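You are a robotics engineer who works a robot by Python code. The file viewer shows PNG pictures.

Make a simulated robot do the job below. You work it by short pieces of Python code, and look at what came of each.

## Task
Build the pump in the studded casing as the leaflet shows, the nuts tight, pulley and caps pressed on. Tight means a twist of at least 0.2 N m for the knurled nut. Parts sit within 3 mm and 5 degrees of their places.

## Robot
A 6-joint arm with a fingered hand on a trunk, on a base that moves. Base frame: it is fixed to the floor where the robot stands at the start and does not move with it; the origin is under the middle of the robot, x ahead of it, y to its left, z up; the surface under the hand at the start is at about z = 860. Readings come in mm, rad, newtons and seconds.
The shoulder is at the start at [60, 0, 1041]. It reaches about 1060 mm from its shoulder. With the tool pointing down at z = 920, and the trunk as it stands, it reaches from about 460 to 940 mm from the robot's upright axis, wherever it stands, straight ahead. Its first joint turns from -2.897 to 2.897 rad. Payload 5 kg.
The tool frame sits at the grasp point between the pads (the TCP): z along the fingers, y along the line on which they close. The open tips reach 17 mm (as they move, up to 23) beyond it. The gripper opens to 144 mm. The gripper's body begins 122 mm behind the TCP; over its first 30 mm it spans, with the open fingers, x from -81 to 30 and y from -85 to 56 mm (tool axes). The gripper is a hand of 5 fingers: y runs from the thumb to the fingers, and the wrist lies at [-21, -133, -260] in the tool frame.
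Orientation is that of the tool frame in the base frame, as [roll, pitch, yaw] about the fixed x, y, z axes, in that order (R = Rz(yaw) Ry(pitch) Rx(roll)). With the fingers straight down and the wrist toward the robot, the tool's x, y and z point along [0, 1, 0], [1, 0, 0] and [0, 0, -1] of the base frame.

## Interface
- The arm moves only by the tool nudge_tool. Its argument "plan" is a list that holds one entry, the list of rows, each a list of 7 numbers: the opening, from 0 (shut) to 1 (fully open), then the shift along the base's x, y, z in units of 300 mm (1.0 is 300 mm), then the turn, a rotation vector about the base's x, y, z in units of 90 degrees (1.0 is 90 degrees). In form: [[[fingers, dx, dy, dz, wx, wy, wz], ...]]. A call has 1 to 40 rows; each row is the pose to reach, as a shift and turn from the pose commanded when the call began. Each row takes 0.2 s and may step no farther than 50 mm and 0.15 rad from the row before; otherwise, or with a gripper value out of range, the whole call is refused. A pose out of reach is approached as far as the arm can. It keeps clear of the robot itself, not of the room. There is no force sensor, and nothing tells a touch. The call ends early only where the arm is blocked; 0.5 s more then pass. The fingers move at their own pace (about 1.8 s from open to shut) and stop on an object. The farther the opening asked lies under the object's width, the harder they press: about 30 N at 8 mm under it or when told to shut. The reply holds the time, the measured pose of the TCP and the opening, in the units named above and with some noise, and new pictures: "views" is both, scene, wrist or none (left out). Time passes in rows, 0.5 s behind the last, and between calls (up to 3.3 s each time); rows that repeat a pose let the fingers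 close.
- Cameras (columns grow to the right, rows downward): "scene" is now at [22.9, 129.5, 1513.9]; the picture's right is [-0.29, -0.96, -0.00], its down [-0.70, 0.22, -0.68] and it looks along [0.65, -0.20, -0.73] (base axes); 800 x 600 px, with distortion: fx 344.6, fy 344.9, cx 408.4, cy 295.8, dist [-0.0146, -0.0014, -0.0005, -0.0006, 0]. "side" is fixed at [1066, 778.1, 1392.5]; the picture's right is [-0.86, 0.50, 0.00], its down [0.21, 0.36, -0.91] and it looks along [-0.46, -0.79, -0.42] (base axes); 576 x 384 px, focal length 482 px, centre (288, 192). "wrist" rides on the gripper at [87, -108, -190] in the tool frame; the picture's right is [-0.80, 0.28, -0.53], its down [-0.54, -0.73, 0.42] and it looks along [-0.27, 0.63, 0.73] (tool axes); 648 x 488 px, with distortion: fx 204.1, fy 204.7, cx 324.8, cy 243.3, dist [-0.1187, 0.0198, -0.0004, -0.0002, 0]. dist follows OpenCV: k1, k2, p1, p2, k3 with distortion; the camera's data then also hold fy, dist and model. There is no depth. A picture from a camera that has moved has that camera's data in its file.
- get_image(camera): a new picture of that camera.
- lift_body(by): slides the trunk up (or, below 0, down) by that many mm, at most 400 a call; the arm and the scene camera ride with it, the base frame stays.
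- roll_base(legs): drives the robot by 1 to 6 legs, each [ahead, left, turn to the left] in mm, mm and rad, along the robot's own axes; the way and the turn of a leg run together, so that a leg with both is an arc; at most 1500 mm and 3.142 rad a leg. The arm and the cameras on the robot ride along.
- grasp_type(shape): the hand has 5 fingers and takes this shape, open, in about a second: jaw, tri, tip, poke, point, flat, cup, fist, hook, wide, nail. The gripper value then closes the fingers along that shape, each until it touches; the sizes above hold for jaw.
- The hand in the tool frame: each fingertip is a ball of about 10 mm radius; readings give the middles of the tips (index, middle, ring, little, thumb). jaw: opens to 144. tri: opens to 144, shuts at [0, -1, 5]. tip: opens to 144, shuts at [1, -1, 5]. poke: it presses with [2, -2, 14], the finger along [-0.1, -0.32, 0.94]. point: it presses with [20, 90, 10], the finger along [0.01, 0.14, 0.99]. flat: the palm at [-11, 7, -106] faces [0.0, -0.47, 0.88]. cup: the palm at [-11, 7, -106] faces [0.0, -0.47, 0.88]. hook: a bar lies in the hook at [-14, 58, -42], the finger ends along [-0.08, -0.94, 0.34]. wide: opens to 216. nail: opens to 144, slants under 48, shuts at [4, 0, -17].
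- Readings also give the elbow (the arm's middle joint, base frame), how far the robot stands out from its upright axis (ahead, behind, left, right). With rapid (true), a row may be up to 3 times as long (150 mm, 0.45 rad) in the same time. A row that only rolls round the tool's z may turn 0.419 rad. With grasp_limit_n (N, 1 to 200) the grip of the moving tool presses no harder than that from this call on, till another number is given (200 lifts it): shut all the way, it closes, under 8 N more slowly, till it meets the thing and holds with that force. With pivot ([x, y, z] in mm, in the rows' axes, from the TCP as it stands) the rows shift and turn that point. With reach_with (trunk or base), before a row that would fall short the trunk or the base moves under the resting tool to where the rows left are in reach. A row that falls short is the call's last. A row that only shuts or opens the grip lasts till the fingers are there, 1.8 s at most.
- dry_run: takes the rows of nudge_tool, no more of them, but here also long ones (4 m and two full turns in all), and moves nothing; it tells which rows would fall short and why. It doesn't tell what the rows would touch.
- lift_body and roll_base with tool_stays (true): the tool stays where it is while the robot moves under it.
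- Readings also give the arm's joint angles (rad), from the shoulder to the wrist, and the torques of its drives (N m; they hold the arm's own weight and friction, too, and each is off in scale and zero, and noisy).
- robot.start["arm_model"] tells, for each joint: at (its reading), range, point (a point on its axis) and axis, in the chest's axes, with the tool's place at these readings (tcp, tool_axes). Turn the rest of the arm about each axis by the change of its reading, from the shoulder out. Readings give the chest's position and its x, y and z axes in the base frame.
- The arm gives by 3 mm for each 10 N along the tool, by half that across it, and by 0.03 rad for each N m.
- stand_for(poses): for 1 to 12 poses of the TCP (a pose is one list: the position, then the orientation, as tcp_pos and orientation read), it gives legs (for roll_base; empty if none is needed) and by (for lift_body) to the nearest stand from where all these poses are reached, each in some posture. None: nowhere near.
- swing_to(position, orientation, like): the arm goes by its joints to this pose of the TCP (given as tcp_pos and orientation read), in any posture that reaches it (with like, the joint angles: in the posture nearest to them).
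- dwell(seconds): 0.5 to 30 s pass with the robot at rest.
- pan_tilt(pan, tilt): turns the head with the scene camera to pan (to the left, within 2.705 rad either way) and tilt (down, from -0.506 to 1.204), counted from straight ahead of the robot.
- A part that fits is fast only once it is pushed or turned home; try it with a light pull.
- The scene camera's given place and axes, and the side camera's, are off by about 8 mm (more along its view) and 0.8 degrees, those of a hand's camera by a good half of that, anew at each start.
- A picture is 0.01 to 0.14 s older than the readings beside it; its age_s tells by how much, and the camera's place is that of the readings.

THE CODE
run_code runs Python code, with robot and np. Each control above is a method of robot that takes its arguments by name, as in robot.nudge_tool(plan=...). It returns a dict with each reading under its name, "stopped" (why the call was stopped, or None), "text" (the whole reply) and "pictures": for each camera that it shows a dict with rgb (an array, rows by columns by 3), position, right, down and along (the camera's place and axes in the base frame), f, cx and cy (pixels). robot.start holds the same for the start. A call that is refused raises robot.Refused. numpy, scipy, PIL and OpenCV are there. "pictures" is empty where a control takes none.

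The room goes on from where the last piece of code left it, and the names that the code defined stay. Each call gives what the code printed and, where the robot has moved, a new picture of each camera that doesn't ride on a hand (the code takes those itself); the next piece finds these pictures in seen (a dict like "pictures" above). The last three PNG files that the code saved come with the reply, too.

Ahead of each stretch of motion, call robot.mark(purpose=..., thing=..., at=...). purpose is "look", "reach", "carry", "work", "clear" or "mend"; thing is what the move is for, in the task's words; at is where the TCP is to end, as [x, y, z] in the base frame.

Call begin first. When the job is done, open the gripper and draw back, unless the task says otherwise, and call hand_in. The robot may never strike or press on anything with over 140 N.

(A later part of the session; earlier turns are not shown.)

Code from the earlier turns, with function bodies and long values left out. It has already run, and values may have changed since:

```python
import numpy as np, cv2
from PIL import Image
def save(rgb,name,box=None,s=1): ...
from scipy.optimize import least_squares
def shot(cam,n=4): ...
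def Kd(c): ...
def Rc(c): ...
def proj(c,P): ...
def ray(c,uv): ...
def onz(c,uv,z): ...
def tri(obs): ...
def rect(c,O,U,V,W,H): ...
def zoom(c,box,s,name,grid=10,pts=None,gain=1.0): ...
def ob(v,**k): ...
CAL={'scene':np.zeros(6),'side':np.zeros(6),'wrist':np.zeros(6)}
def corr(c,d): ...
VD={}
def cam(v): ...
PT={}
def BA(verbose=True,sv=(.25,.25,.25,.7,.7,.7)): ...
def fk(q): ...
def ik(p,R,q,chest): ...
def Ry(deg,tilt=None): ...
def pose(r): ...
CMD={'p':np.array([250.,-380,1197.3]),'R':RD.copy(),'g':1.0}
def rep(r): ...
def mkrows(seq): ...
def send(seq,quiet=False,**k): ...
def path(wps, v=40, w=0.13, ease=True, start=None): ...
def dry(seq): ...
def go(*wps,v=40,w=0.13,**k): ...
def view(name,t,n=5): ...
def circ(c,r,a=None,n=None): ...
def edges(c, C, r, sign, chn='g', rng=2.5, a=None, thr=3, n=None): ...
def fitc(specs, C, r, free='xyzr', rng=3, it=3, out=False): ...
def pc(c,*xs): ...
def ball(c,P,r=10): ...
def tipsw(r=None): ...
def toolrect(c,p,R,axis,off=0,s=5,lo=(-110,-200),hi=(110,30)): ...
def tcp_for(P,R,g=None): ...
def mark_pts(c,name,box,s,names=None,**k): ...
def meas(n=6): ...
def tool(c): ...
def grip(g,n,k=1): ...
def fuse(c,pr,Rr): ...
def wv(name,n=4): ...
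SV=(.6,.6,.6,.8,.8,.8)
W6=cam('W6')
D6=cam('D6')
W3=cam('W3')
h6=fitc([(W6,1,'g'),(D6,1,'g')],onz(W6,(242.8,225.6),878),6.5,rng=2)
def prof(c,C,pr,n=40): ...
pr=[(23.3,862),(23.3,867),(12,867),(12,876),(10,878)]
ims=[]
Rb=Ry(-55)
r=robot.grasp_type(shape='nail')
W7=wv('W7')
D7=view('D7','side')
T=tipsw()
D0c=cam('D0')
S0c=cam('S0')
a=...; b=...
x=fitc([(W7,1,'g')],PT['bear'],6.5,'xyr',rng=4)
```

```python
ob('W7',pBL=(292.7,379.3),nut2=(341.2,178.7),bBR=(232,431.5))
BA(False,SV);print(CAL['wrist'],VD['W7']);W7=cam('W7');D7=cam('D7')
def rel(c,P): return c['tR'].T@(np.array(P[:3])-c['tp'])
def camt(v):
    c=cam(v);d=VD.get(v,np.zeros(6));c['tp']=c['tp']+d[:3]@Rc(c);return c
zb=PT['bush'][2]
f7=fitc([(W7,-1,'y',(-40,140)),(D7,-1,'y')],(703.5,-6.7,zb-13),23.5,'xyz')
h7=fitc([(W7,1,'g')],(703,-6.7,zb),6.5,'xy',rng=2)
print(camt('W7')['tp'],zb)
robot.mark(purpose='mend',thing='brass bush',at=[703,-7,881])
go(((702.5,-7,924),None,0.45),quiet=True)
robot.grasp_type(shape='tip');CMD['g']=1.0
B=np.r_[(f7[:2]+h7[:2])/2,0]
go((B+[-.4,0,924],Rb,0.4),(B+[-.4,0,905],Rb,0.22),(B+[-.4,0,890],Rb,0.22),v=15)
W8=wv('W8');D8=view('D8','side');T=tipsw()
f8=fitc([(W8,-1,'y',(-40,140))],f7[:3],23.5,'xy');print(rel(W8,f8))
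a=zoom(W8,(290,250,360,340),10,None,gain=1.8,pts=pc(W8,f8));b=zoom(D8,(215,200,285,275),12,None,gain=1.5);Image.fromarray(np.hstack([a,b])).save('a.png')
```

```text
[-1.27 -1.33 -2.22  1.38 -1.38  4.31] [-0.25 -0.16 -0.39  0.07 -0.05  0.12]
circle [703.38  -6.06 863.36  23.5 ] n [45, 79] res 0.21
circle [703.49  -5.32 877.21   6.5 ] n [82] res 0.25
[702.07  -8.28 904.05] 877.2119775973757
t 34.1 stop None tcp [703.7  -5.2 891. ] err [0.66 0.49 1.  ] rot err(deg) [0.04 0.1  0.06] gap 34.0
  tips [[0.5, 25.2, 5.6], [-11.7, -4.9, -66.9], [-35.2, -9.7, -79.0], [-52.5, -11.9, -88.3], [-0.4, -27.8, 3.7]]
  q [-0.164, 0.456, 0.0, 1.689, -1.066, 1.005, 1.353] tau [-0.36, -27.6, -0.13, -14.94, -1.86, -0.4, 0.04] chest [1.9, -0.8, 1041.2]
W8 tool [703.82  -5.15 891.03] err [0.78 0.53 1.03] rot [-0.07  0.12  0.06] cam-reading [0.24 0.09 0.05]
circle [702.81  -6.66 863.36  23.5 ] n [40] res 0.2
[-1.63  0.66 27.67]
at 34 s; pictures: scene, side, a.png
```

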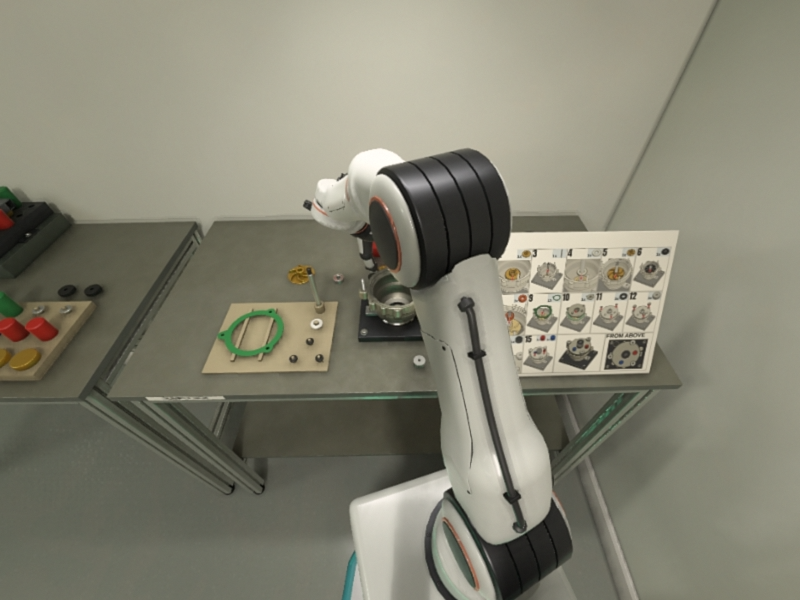

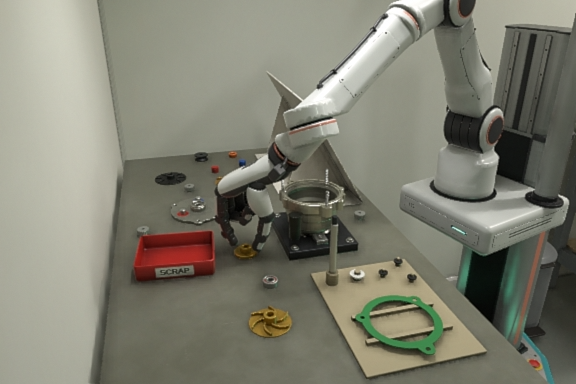

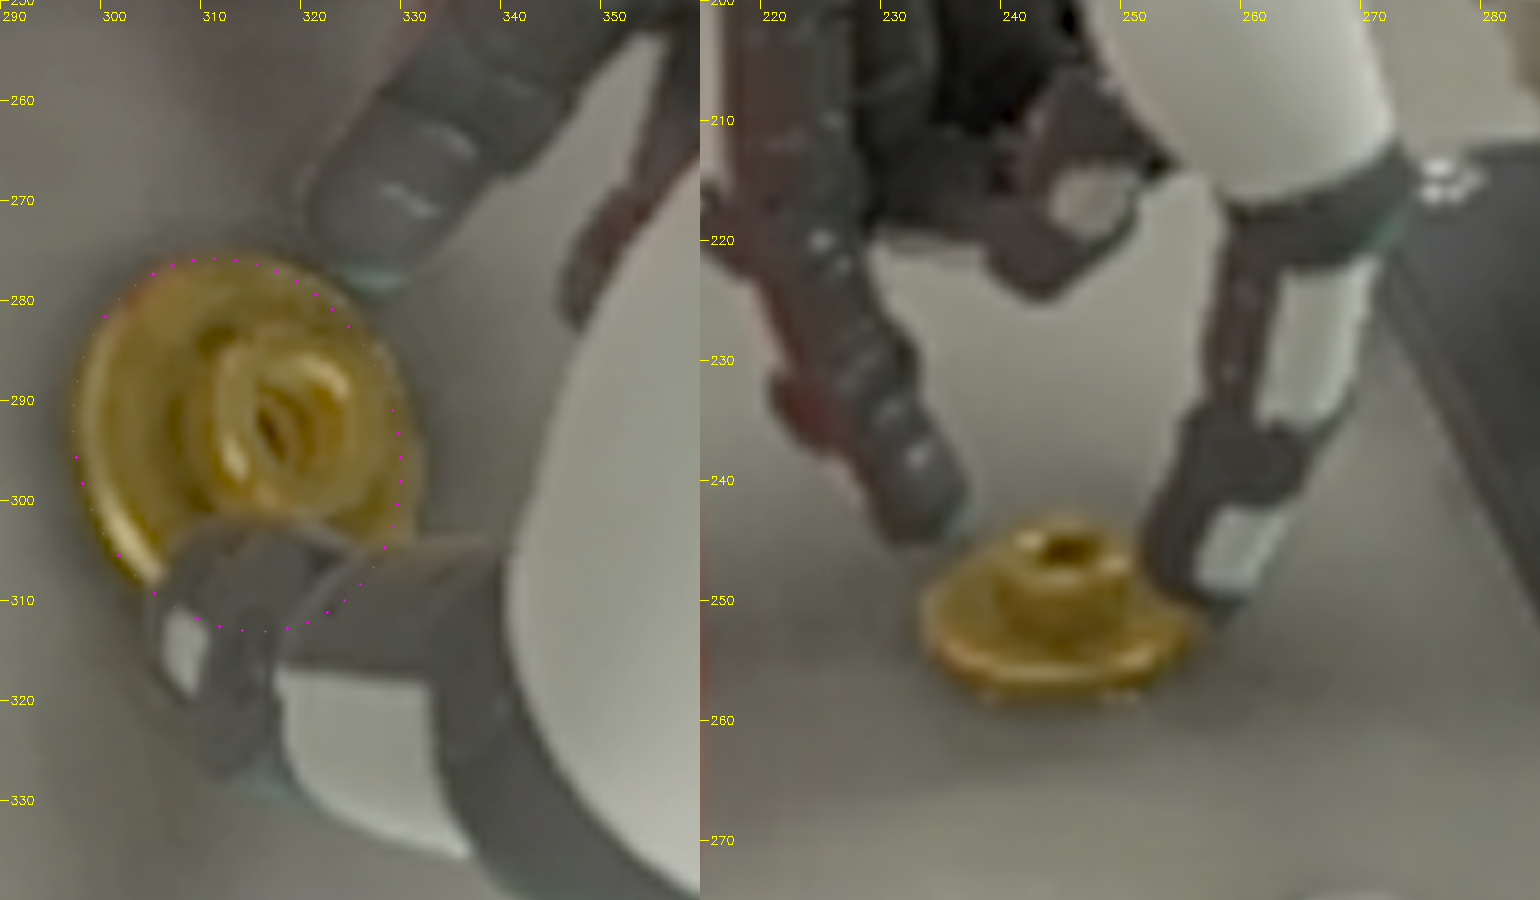

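```python
p0=CMD['p']+Rb@np.array([-2,0.7,0])
send([(p0+[0,0,-3],Rb,.195),(p0+[0,0,-7],Rb,.195),(p0+[0,0,-11],Rb,.195)])
grip(0,14)
W9=wv('W9');D9=view('D9','side')
send([(p0+[0,0,-7],Rb,0),(p0+[0,0,-1],Rb,0),(p0+[0,0,5],Rb,0)])
W10=wv('W10');D10=view('D10','side')
def pair(W,D,wb=(290,250,360,320),db=(215,210,285,268.4),wp=None,dp=None):
    a=zoom(W,wb,700/(wb[3]-wb[1]),None,gain=1.7,pts=wp);b=zoom(D,db,700.01/(db[3]-db[1]),None,gain=1.5,pts=dp);return np.hstack([a[:699],b[:699]])
Image.fromarray(np.vstack([pair(W9,D9),pair(W10,D10)])).save('a.png')
```

```text
t 35.2 stop None tcp [702.4  -6.5 882.8] err [0.6  0.91 3.8 ] rot err(deg) [-0.15 -0.04 -0.11] gap 28.7
  tips [[0.5, 22.2, 4.9], [-12.7, -6.2, -65.1], [-35.2, -9.7, -79.0], [-50.9, -11.4, -88.0], [-0.9, -24.8, 4.1]]
  q [-0.162, 0.463, 0.0, 1.703, -1.079, 0.986, 1.381] tau [-0.63, -22.78, -0.08, -12.52, -1.15, -0.24, -0.04] chest [1.4, -0.8, 1041.3]
t 35.9 stop None tcp [703.6  -8.7 883.3] err [ 1.8  -1.29  4.3 ] rot err(deg) [-0.09 -0.13 -0.11] gap 14.9
  tips [[0.1, 22.0, 7.3], [-12.4, -6.4, -66.7], [-35.2, -9.7, -79.0], [-50.9, -11.4, -88.0], [-0.1, -22.0, 4.9]]
  q [-0.162, 0.461, 0.0, 1.702, -1.077, 0.988, 1.377] tau [-0.42, -21.04, 0.09, -11.15, -0.78, -0.15, -0.07] chest [0.7, -0.4, 1041.4]
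W9 tool [703.49  -7.96 883.6 ] err [ 1.69 -0.56  4.6 ] rot [-0.16 -0.18 -0.12] cam-reading [-0.22  1.47  0.6 ]
t 37.0 stop None tcp [703.   -8.3 894.6] err [ 1.2  -0.89 -0.4 ] rot err(deg) [0.04 0.1  0.01] gap 14.8
  tips [[2.2, 8.9, 3.5], [-11.4, -3.9, -80.2], [-34.6, -8.1, -90.1], [-51.8, -8.6, -97.9], [0.9, -10.7, 1.6]]
  q [-0.162, 0.445, 0.0, 1.693, -1.063, 1.011, 1.34] tau [-0.1, -26.94, -0.16, -15.19, -1.77, -0.39, 0.01] chest [1.4, 0.9, 1041.1]
W10 tool [702.55  -7.63 895.6 ] err [ 0.75 -0.23  0.6 ] rot [-0.02  0.06 -0.02] cam-reading [-0.9   1.33  2.  ]
at 37 s; pictures: scene, side, a.png
```

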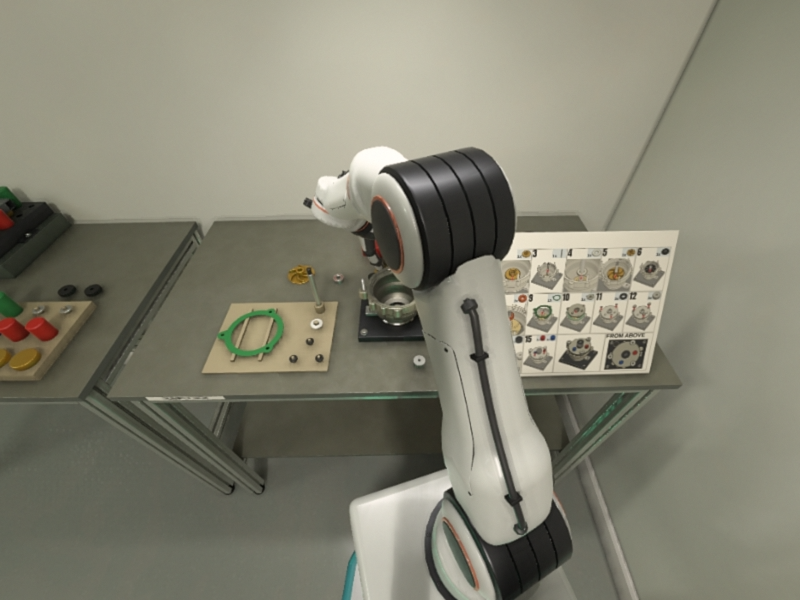

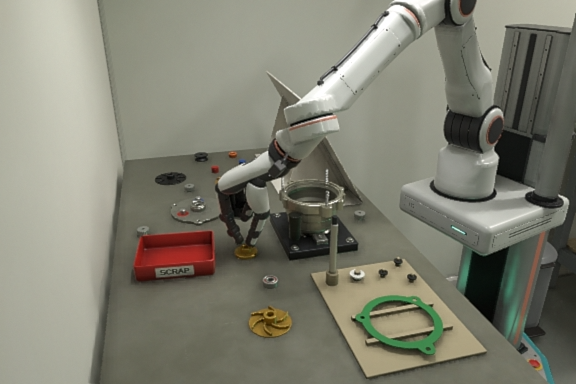

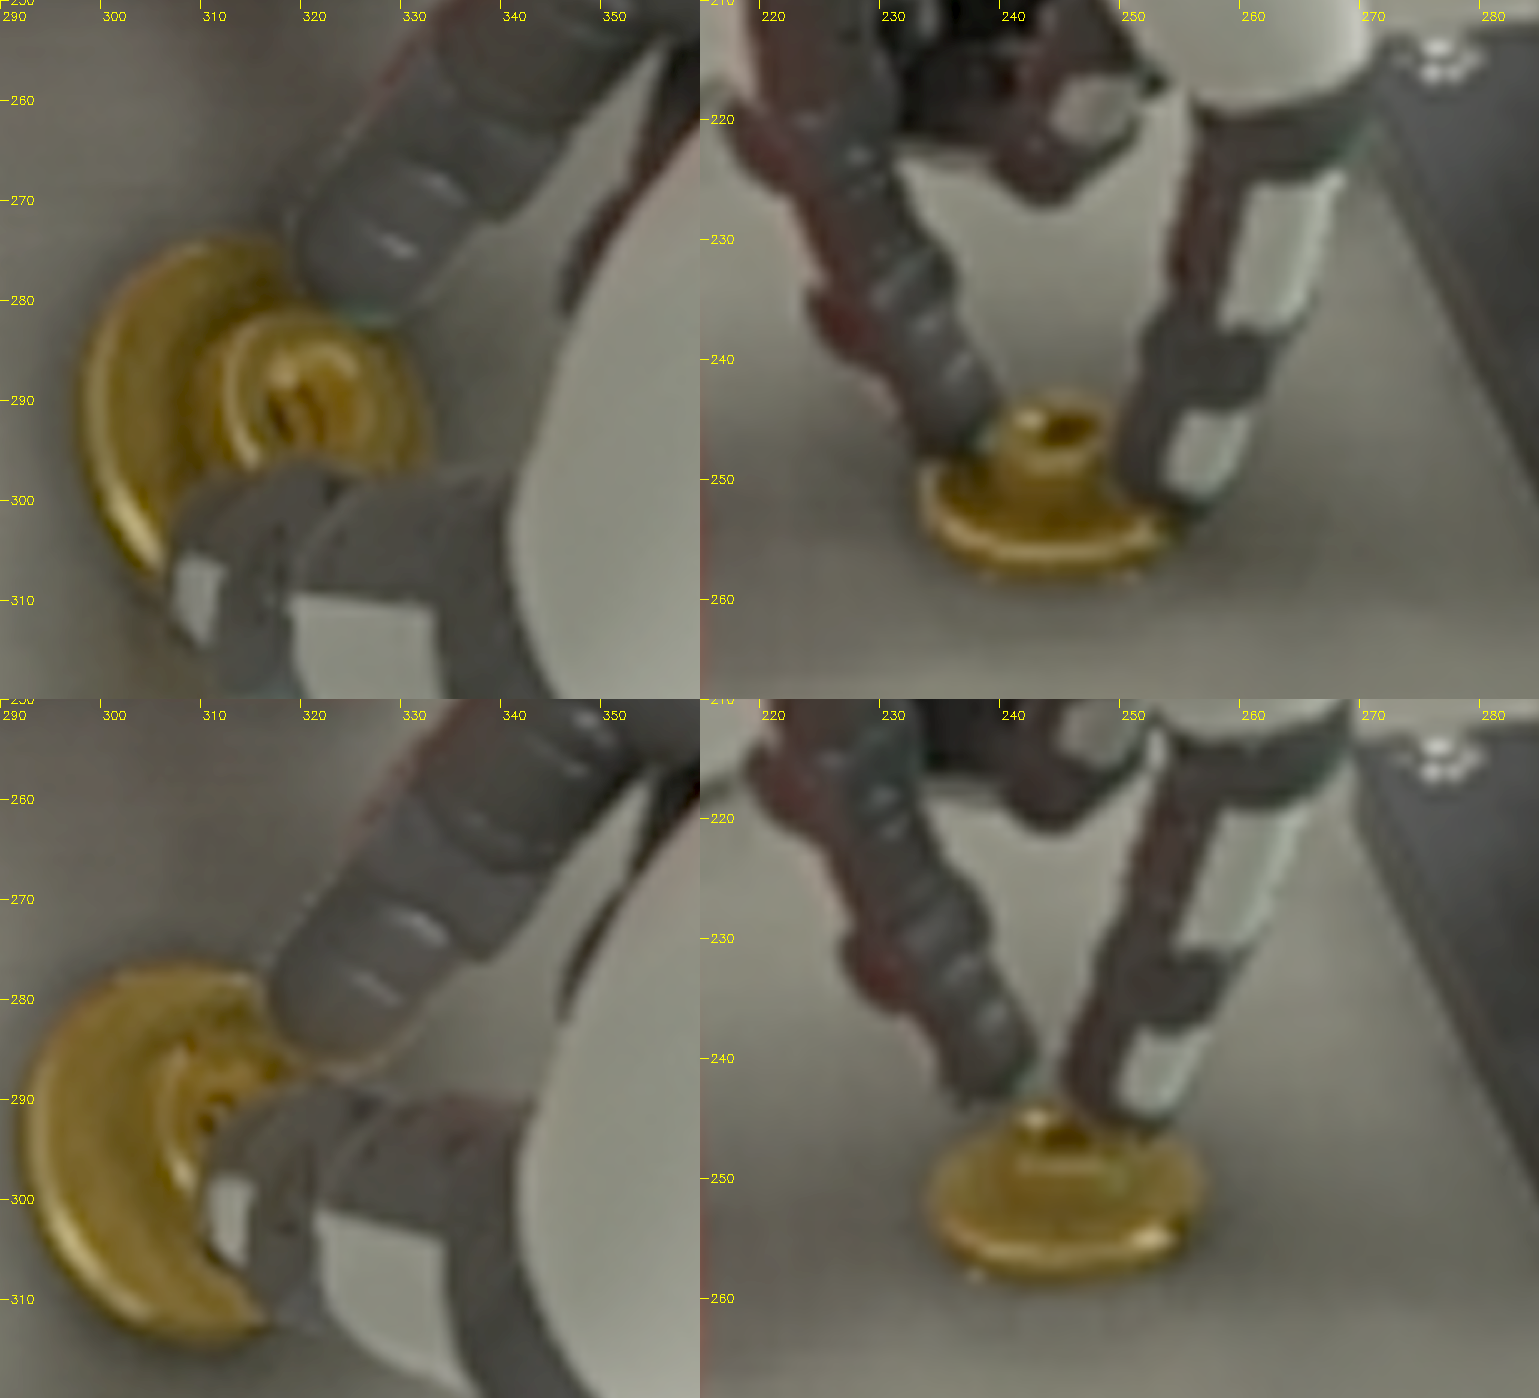

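```python
f10=fitc([(W10,-1,'y',(-40,140)),(D10,-1,'y')],f7[:3],23.5,'xyz');print(f10[:2]-f7[:2])
robot.mark(purpose='mend',thing='brass bush',at=[701,-8,861])
go(((701.5,-7.5,924),None,0.4),quiet=True)
robot.grasp_type(shape='nail');CMD['g']=1.0
go(((700.5,-8.5,915),Rb,0.3),((700.5,-8.5,895),Rb,0.22),((700.5,-8.5,878),Rb,0.22),v=12)
W11=wv('W11');D11=view('D11','side');T=tipsw()
Image.fromarray(pair(W11,D11,(285,240,365,330),(210,200,290,265),np.r_[ball(W11,T[0]),ball(W11,T[4])],np.r_[ball(D11,T[0]),ball(D11,T[4])])).save('a.png')
```

```text
circle [703.55  -4.94 863.4   23.5 ] n [45, 83] res 0.2
[0.17 1.12]
t 44.1 stop None tcp [701.3  -9.2 877.8] err [ 0.8 -0.7 -0.2] rot err(deg) [0.04 0.1  0.01] gap 33.6
  tips [[2.9, 24.2, -17.5], [-12.1, -4.6, -68.2], [-35.0, -9.9, -79.1], [-51.9, -10.7, -88.0], [3.7, -27.7, -18.1]]
  q [-0.159, 0.463, 0.0, 1.712, -1.077, 0.977, 1.384] tau [-0.52, -27.32, 0.15, -14.99, -1.82, -0.34, 0.01] chest [1.4, 0.9, 1041.2]
W11 tool [700.48  -9.89 878.2 ] err [-0.02 -1.39  0.2 ] rot [-0.02  0.08 -0.  ] cam-reading [-1.65 -1.38  0.81]
at 44 s; pictures: scene, side, a.png
```

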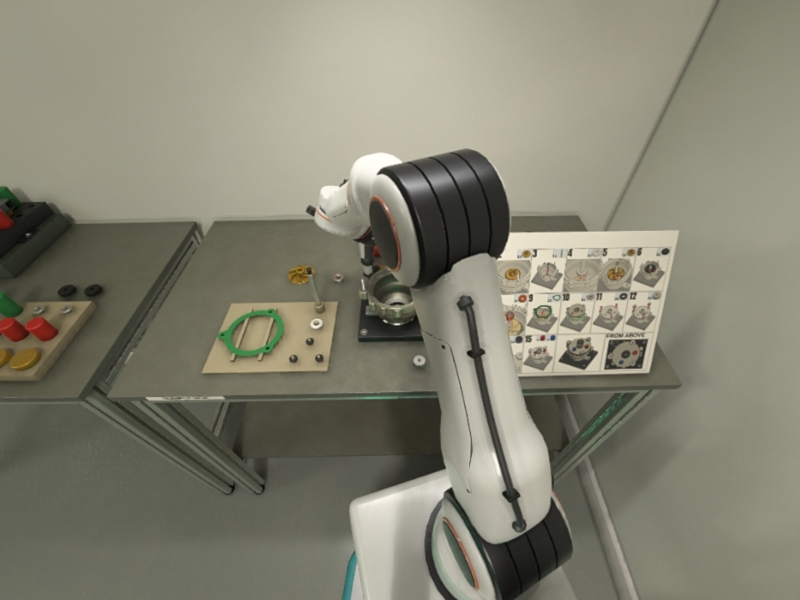

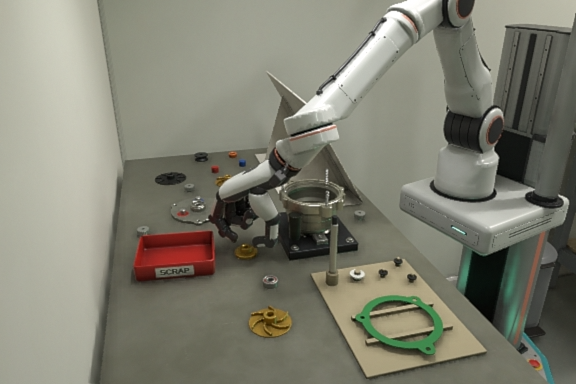

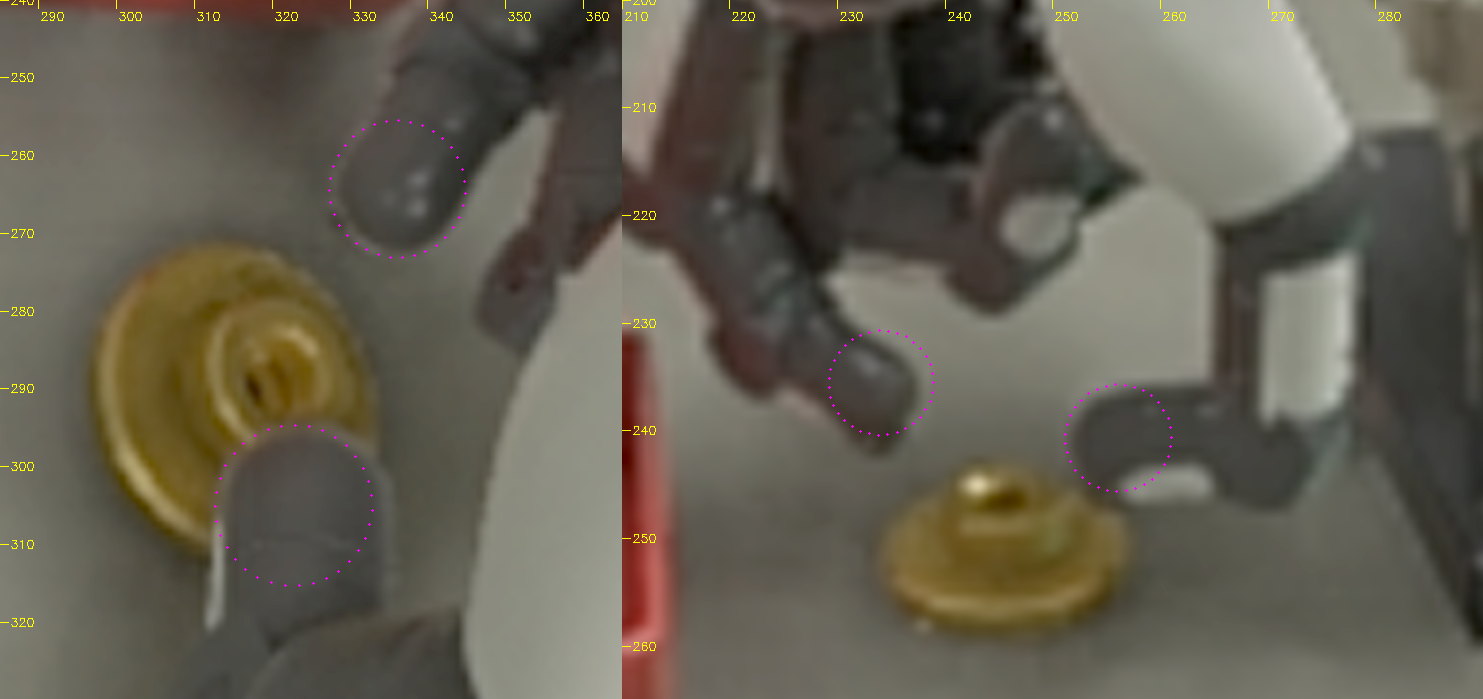

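```python
f11=fitc([(W11,-1,'y',(-40,140))],f7[:3],23.5,'xy');e=rel(W11,f11);print(e)
p0=CMD['p']+Rb@np.array([e[0]-2.8,e[1]+1.0,0])
send([(p0+[0,0,-6],Rb,.22),(p0+[0,0,-14],Rb,.22),(p0+[0,0,-19],Rb,.22),(p0+[0,0,-20.5],Rb,.22)])
grip(0,5)
W12=wv('W12');D12=view('D12','side')
send([(p0+[0,0,-15],Rb,0),(p0+[0,0,-8],Rb,0),(p0+[0,0,-2],Rb,0)])
W13=wv('W13');D13=view('D13','side')
Image.fromarray(np.vstack([pair(W12,D12,(295,245,365,315)),pair(W13,D13,(295,245,365,315))])).save('a.png')
```

```text
circle [702.84  -6.05 863.36  23.5 ] n [45] res 0.11
[ 4.16 -1.79 14.83]
t 45.2 stop None tcp [701.8  -7.6 860.5] err [ 0.64 -0.52  3.  ] rot err(deg) [ 0.01 -0.07  0.01] gap 31.4
  tips [[3.2, 27.5, -15.8], [-12.3, -6.1, -67.5], [-34.5, -10.3, -79.2], [-51.5, -10.7, -87.3], [2.4, -27.0, -17.8]]
  q [-0.162, 0.49, 0.0, 1.717, -1.096, 0.951, 1.431] tau [-0.3, -23.02, 0.04, -12.87, -1.15, -0.12, -0.09] chest [1.1, 0.9, 1041.3]
t 46.0 stop None tcp [702.1  -8.  860. ] err [ 0.94 -0.92  2.5 ] rot err(deg) [ 0.01 -0.07  0.01] gap 31.6
  tips [[3.2, 27.5, -15.8], [-12.6, -5.2, -68.1], [-34.5, -10.3, -79.2], [-51.9, -11.0, -88.0], [3.3, -23.6, -18.5]]
  q [-0.162, 0.492, 0.0, 1.717, -1.094, 0.951, 1.429] tau [-1.12, -23.94, -0.02, -12.64, -0.94, -0.24, -0.07] chest [1.2, 0.8, 1041.2]
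W12 tool [702.67  -7.27 860.34] err [ 1.51 -0.19  2.84] rot [-0.08 -0.06 -0.  ] cam-reading [1.13 1.46 0.68]
t 47.0 stop None tcp [701.7  -7.7 875.4] err [ 0.54 -0.62 -0.6 ] rot err(deg) [0.04 0.1  0.01] gap 20.3
  tips [[3.7, 20.3, -16.5], [-12.2, -6.2, -67.9], [-36.6, -11.4, -79.7], [-52.0, -12.7, -88.2], [2.6, -19.5, -18.4]]
  q [-0.162, 0.466, 0.0, 1.71, -1.079, 0.977, 1.389] tau [-0.09, -26.8, 0.0, -15.17, -1.72, -0.4, -0.03] chest [1.4, 0.9, 1041.1]
W13 tool [701.36  -7.39 875.91] err [ 0.2  -0.31 -0.09] rot [-0.02  0.1  -0.02] cam-reading [-0.68  0.63  1.02]
at 48 s; pictures: scene, side, a.png
```

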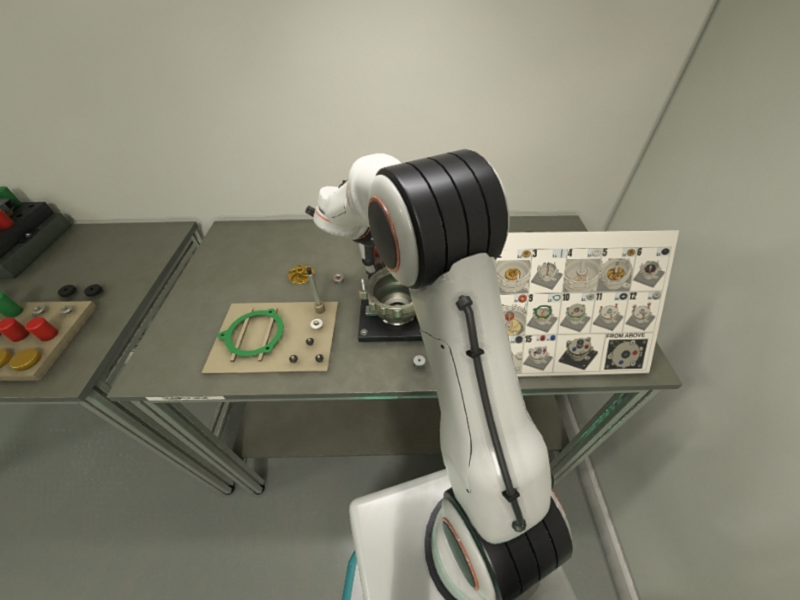

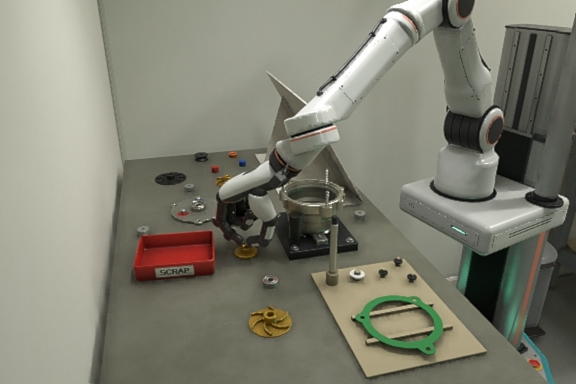

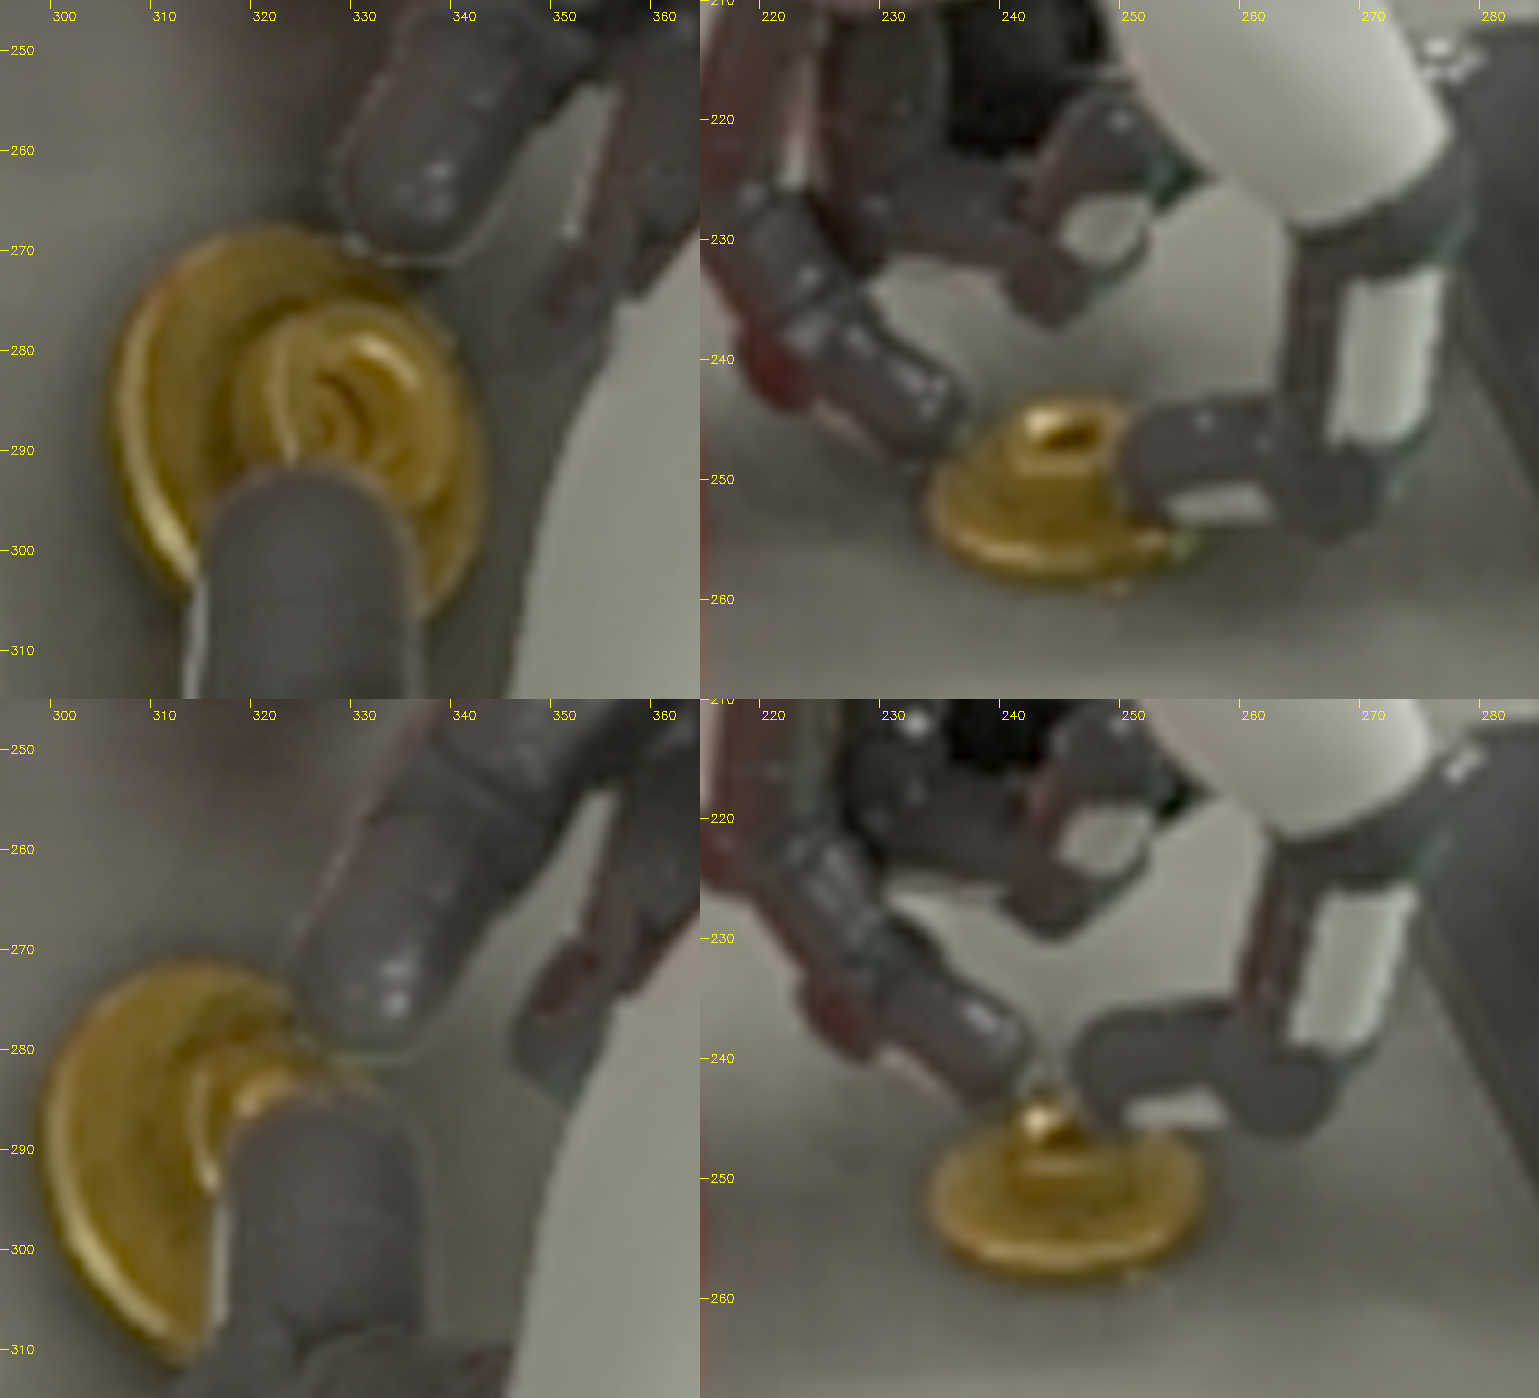

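```python
f13=fitc([(W13,-1,'y',(-40,140))],f7[:3],23.5,'xy');e=rel(W13,f13);print(e)
f12=fitc([(W12,-1,'y',(-40,140))],f7[:3],23.5,'xy');print(rel(W12,f12))
p1=p0.copy();p1[2]=0
send([(p1+[0,0,877],Rb,.19),(p1+[0,0,872],Rb,.19),(p1+[0,0,866],Rb,.19),(p1+[0,0,862],Rb,.19),(p1+[0,0,860.3],Rb,.19)],grasp_limit_n=10)
grip(0,10,2)
W14=wv('W14');D14=view('D14','side',8)
Image.fromarray(pair(W14,D14,(295,245,365,315),(220,225,275,265))).save('a.png')
```

```text
circle [702.57  -4.63 863.36  23.5 ] n [45] res 0.19
[ 2.6  -1.55 12.54]
circle [702.84  -4.85 863.36  23.5 ] n [37] res 0.11
[ 1.53 -1.88 -3.03]
t 48.9 stop None tcp [700.7  -8.1 860.9] err [-0.46 -1.02  0.6 ] rot err(deg) [-0.06  0.03  0.01] gap 25.6
  tips [[3.0, 23.7, -16.9], [-12.0, -4.9, -66.9], [-36.2, -9.6, -79.6], [-52.3, -12.2, -88.5], [3.2, -25.0, -18.1]]
  q [-0.161, 0.487, 0.0, 1.719, -1.094, 0.953, 1.428] tau [-0.72, -25.78, -0.14, -13.18, -1.49, -0.18, -0.04] chest [1.3, 0.9, 1041.2]
t 49.8 stop None tcp [700.7  -8.3 861.2] err [-0.46 -1.22  0.9 ] rot err(deg) [ 0.01 -0.07  0.01] gap 19.4
  tips [[4.3, 19.0, -16.1], [-12.0, -4.9, -66.9], [-36.2, -9.6, -79.6], [-52.3, -12.2, -88.5], [3.2, -22.1, -18.1]]
  q [-0.161, 0.487, 0.0, 1.719, -1.094, 0.953, 1.429] tau [-0.92, -25.28, 0.02, -13.25, -1.38, -0.38, 0.01] chest [1.1, 0.8, 1041.2]
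W14 tool [700.93  -7.86 861.29] err [-0.23 -0.79  0.99] rot [-0.08 -0.04 -0.  ] cam-reading [0.47 0.87 0.18]
at 50 s; pictures: scene, side, a.png
```

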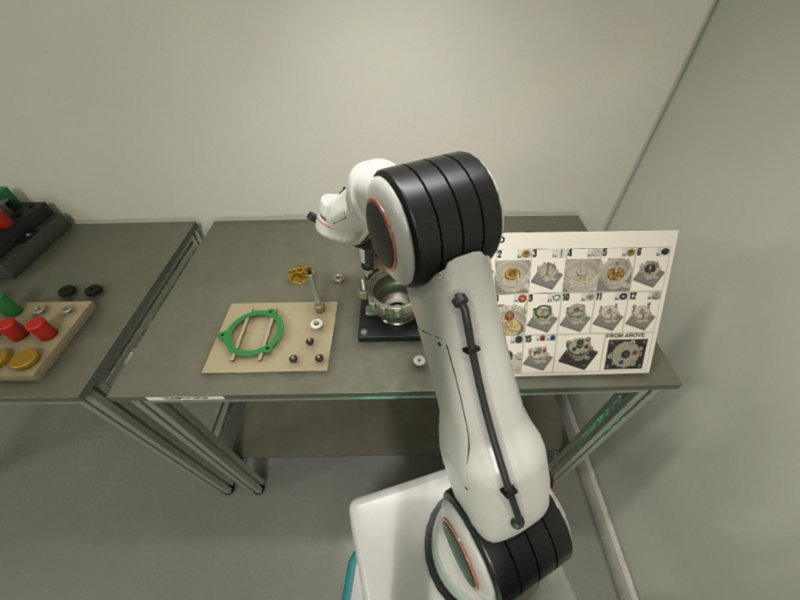

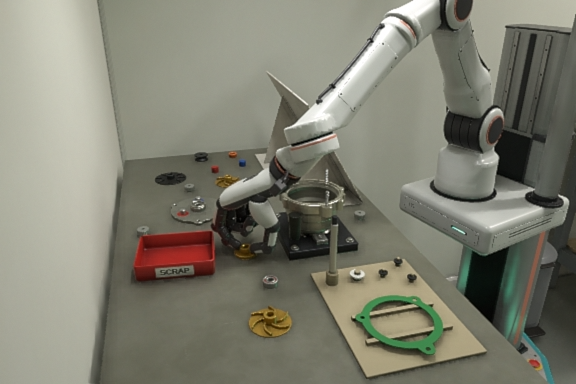

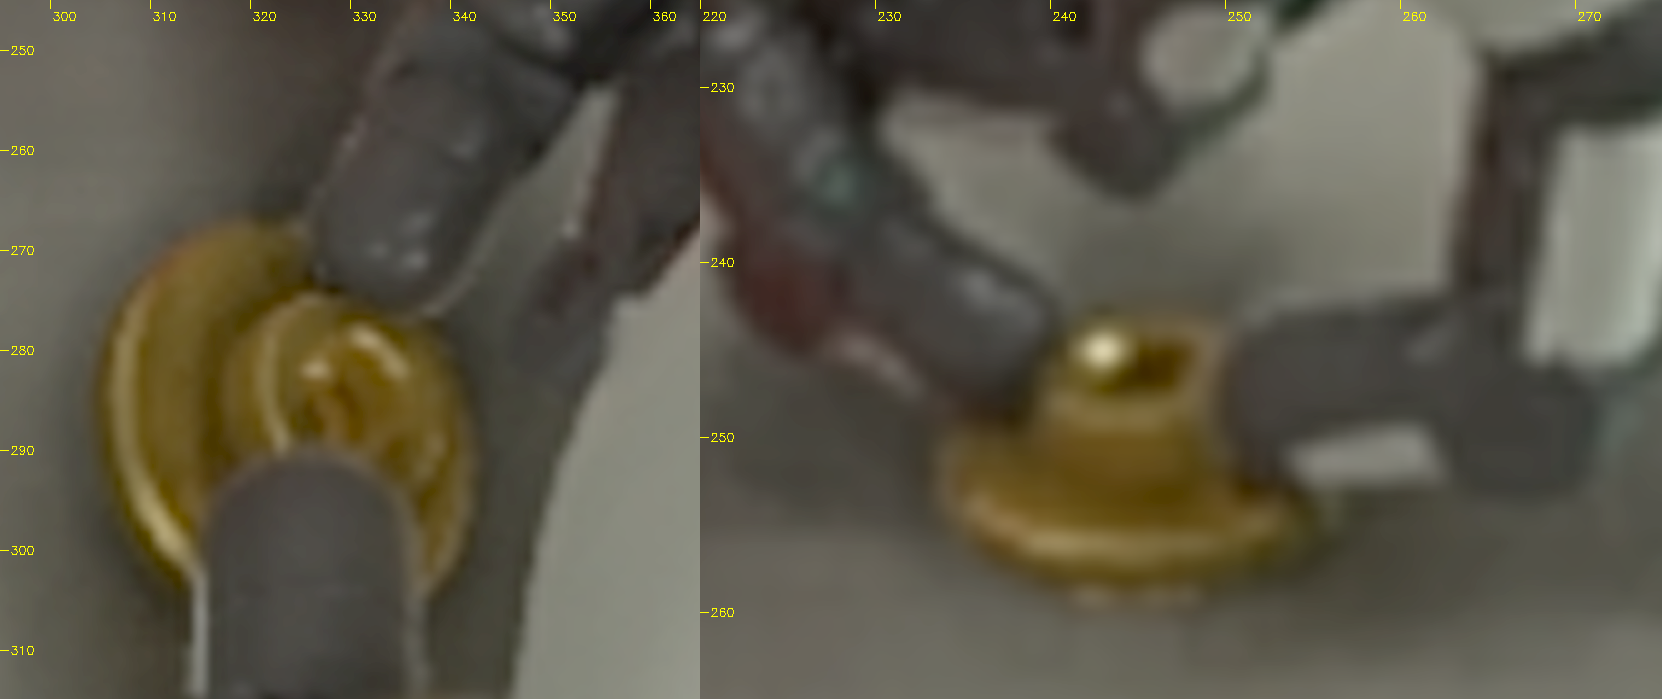

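```python
f14=fitc([(W14,-1,'y',(-40,140))],f7[:3],23.5,'xy');print(rel(W14,f14))
p0=CMD['p'].copy()
send([(p0+[0,0,3],Rb,0),(p0+[0,0,9],Rb,0),(p0+[0,0,17],Rb,0),(p0+[0,0,24],Rb,0)])
W15=wv('W15');D15=view('D15','side',8)
Image.fromarray(pair(W15,D15,(295,245,365,315),(220,215,275,265))).save('a.png')
```

```text
circle [702.55  -5.66 863.36  23.5 ] n [39] res 0.21
[ 2.59 -0.88 -2.08]
t 51.1 stop None tcp [701.7  -6.2 886.2] err [0.54 0.88 1.9 ] rot err(deg) [0.04 0.1  0.01] gap 15.0
  tips [[3.7, 17.0, -15.8], [-11.4, -3.7, -83.1], [-34.6, -6.9, -93.5], [-51.6, -7.4, -100.3], [2.7, -20.0, -18.5]]
  q [-0.162, 0.457, 0.0, 1.703, -1.073, 0.993, 1.368] tau [-0.31, -27.12, -0.19, -15.96, -1.83, -0.38, -0.04] chest [1.4, 0.9, 1041.1]
W15 tool [702.04  -6.17 885.04] err [0.88 0.9  0.74] rot [0.05 0.07 0.01] cam-reading [ 0.67  0.05 -2.31]
at 51 s; pictures: scene, side, a.png
```

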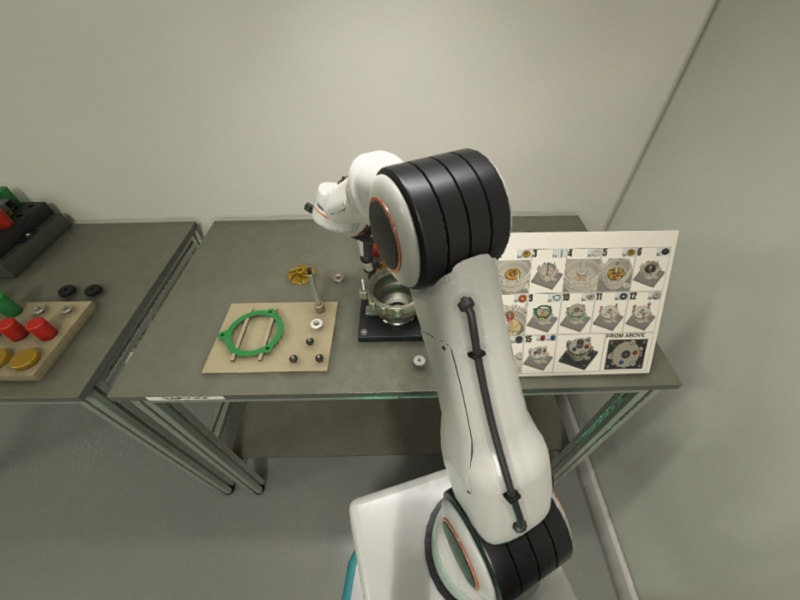

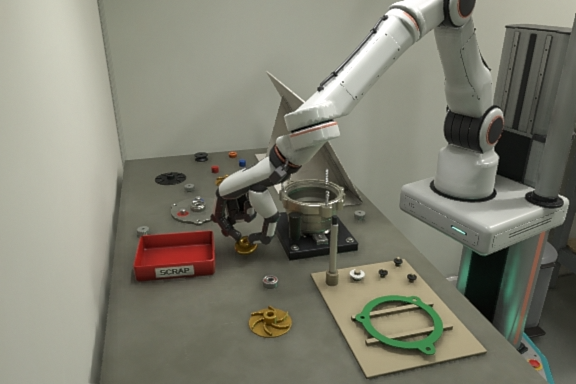

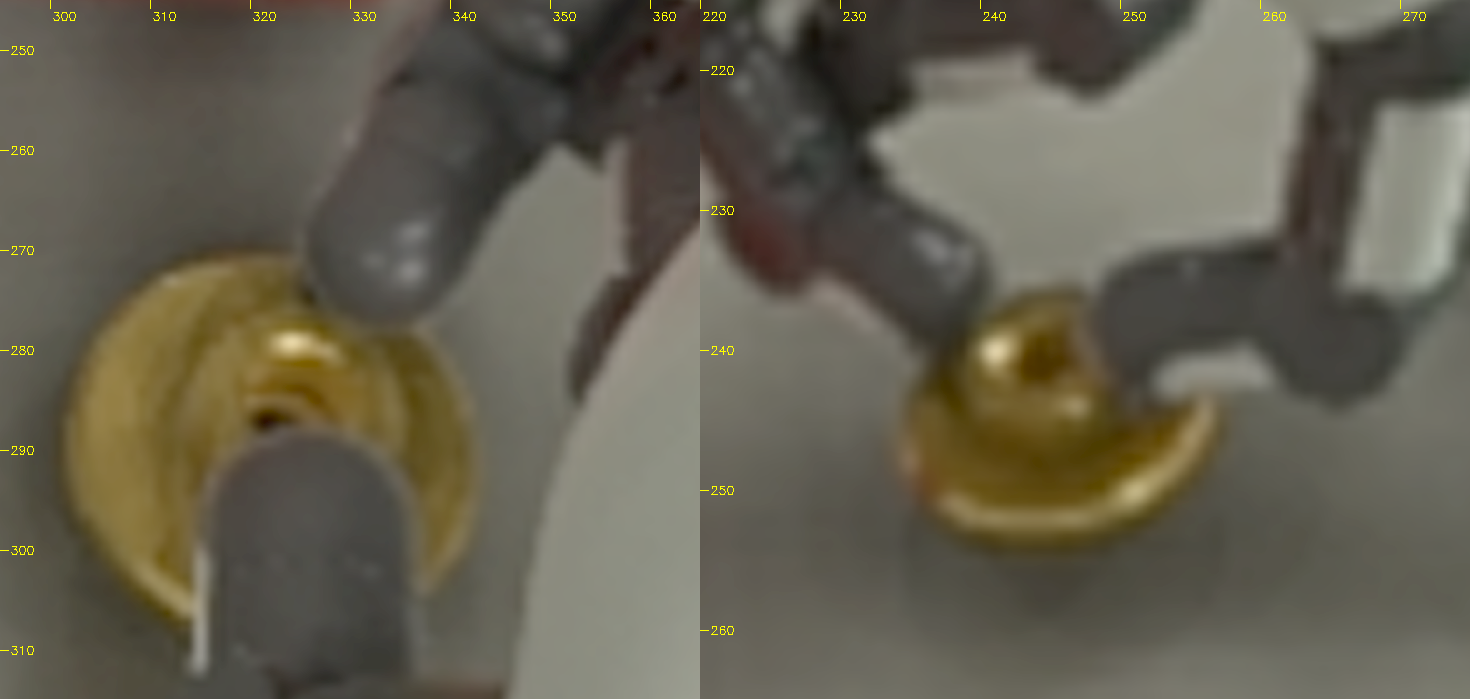

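```python
def fit3(specs,C,r,n0=(0,0,1),rng=4,it=4,free='xyzab',verbose=True,prior=None):
    n0=np.array(n0,float);x=np.r_[C[:3],n0[0]/n0[2],n0[1]/n0[2],r].astype(float);fi=['xyzabr'.index(k) for k in free]
    N_=lambda z:np.array([z[3],z[4],1.])
    for i in range(it):
        E=[(s[0],)+edges(s[0],x[:3],x[5],s[1],s[2],rng if i==0 else min(rng,2 if i==1 else 1.3),s[3] if len(s)>3 else None,thr=s[4] if len(s)>4 else 3,n=N_(x)) for s in specs]
        def f(y):
            z=x.copy();z[fi]=y
            return np.concatenate([((proj(c,circ(z[:3],z[5],a,N_(z)))-p)*N).sum(1) for c,a,p,N in E if len(a)]+([np.atleast_1d(prior(z))] if prior else []))
        s=least_squares(f,x[fi],loss='cauchy',f_scale=.3);x[fi]=s.x
    n=N_(x)/np.linalg.norm(N_(x))
    if verbose: print('centre',x[:3],'r',round(x[5],2),'tilt x,y deg',np.degrees(np.arctan(x[3:5])),'n',[len(e[1]) for e in E],'res',round(float(np.median(np.abs(s.fun))),2))
    return x[:3],x[5],n
def pc3(c,*xs): return np.concatenate([proj(c,circ(x[0],x[1],np.linspace(0,6.283,60),x[2])) for x in xs])
W16=wv('W16');D16=view('D16','side',8)
for W,D in [(W15,D15),(W16,D16)]:
    P,_=tri([(W,(322,290)),(D,(245.5,245.5))]);print(P)
    F=fit3([(W,-1,'y',(-40,110),8),(W,-1,'y',(170,250),8),(D,-1,'y',(-20,140),8)],P,23.5,(0.3,0.2,1));print(rel(W,F[0]),W['tR'].T@F[2])
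Image.fromarray(pair(W16,D16,(295,245,365,315),(220,215,275,265),pc3(W16,F),pc3(D16,F))).save('a.png')
```

```text
W16 tool [702.04  -6.17 885.04] err [0.88 0.9  0.74] rot [0.05 0.07 0.01] cam-reading [ 0.67  0.05 -2.31]
[701.48  -7.39 876.55]
centre [702.54  -5.15 881.42] r 23.5 tilt x,y deg [18.46 19.59] n [37, 12, 40] res 0.12
[ 1.   -0.54  3.63] [ 0.43 -0.09 -0.9 ]
[701.48  -7.39 876.55]
centre [702.45  -5.44 881.11] r 23.5 tilt x,y deg [17.85 19.29] n [37, 12, 40] res 0.16
[ 0.76 -0.36  3.93] [ 0.42 -0.09 -0.9 ]
at 51 s; pictures: a.png
```

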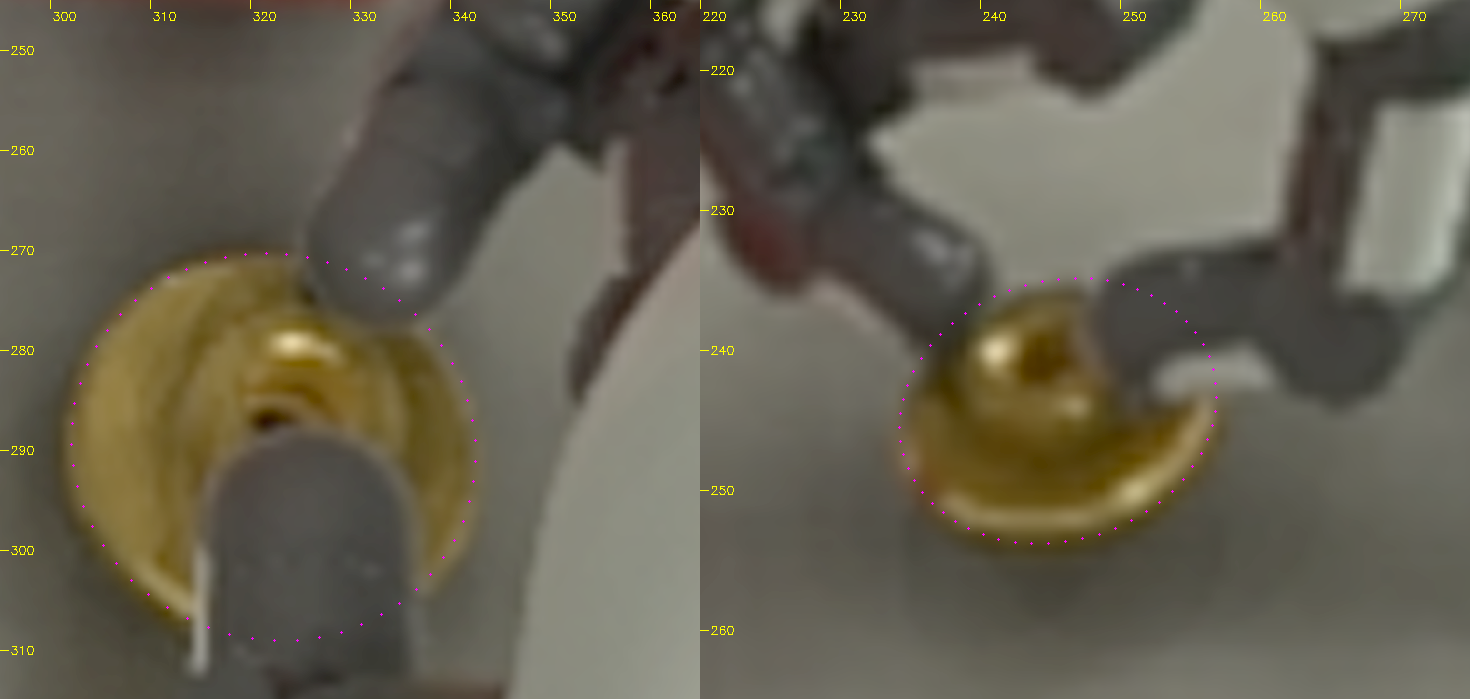

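```python
p1=CMD['p'].copy();p1[2]=0;p1[:2]+=(Rb@np.array([0.5,0,0]))[:2]
send([(p1+[0,0,878],Rb,0),(p1+[0,0,872],Rb,0),(p1+[0,0,868],Rb,0),(p1+[0,0,866.3],Rb,0)],grasp_limit_n=7)
W17=wv('W17');D17=view('D17','side',6)
Image.fromarray(pair(W17,D17,(295,245,365,315),(220,215,275,265))).save('a.png')
F=fit3([(W17,-1,'y',(-40,110),8),(W17,-1,'y',(170,250),8),(D17,-1,'y',(-20,140),8)],(703,-6,864),23.5);print(rel(W17,F[0]),W17['tR'].T@F[2])
```

```text
t 52.4 stop None tcp [701.4  -8.  868.2] err [-0.17 -1.21  1.9 ] rot err(deg) [0.11 0.01 0.01] gap 15.3
  tips [[3.7, 17.0, -15.8], [-12.5, -3.8, -80.8], [-35.7, -6.7, -89.4], [-52.0, -8.7, -97.8], [2.7, -20.0, -18.5]]
  q [-0.161, 0.478, 0.0, 1.716, -1.086, 0.963, 1.41] tau [-0.41, -24.87, -0.02, -13.85, -1.32, -0.21, -0.05] chest [1.3, 0.8, 1041.2]
W17 tool [701.76  -7.13 868.49] err [ 0.19 -0.34  2.19] rot [0.06 0.04 0.  ] cam-reading [0.71 1.73 0.58]
centre [705.57  -4.33 863.77] r 23.5 tilt x,y deg [2.36 4.42] n [38, 5, 40] res 0.1
[ 4.73 -0.11  4.72] [ 0.08 -0.04 -1.  ]
at 52 s; pictures: scene, side, a.png
```

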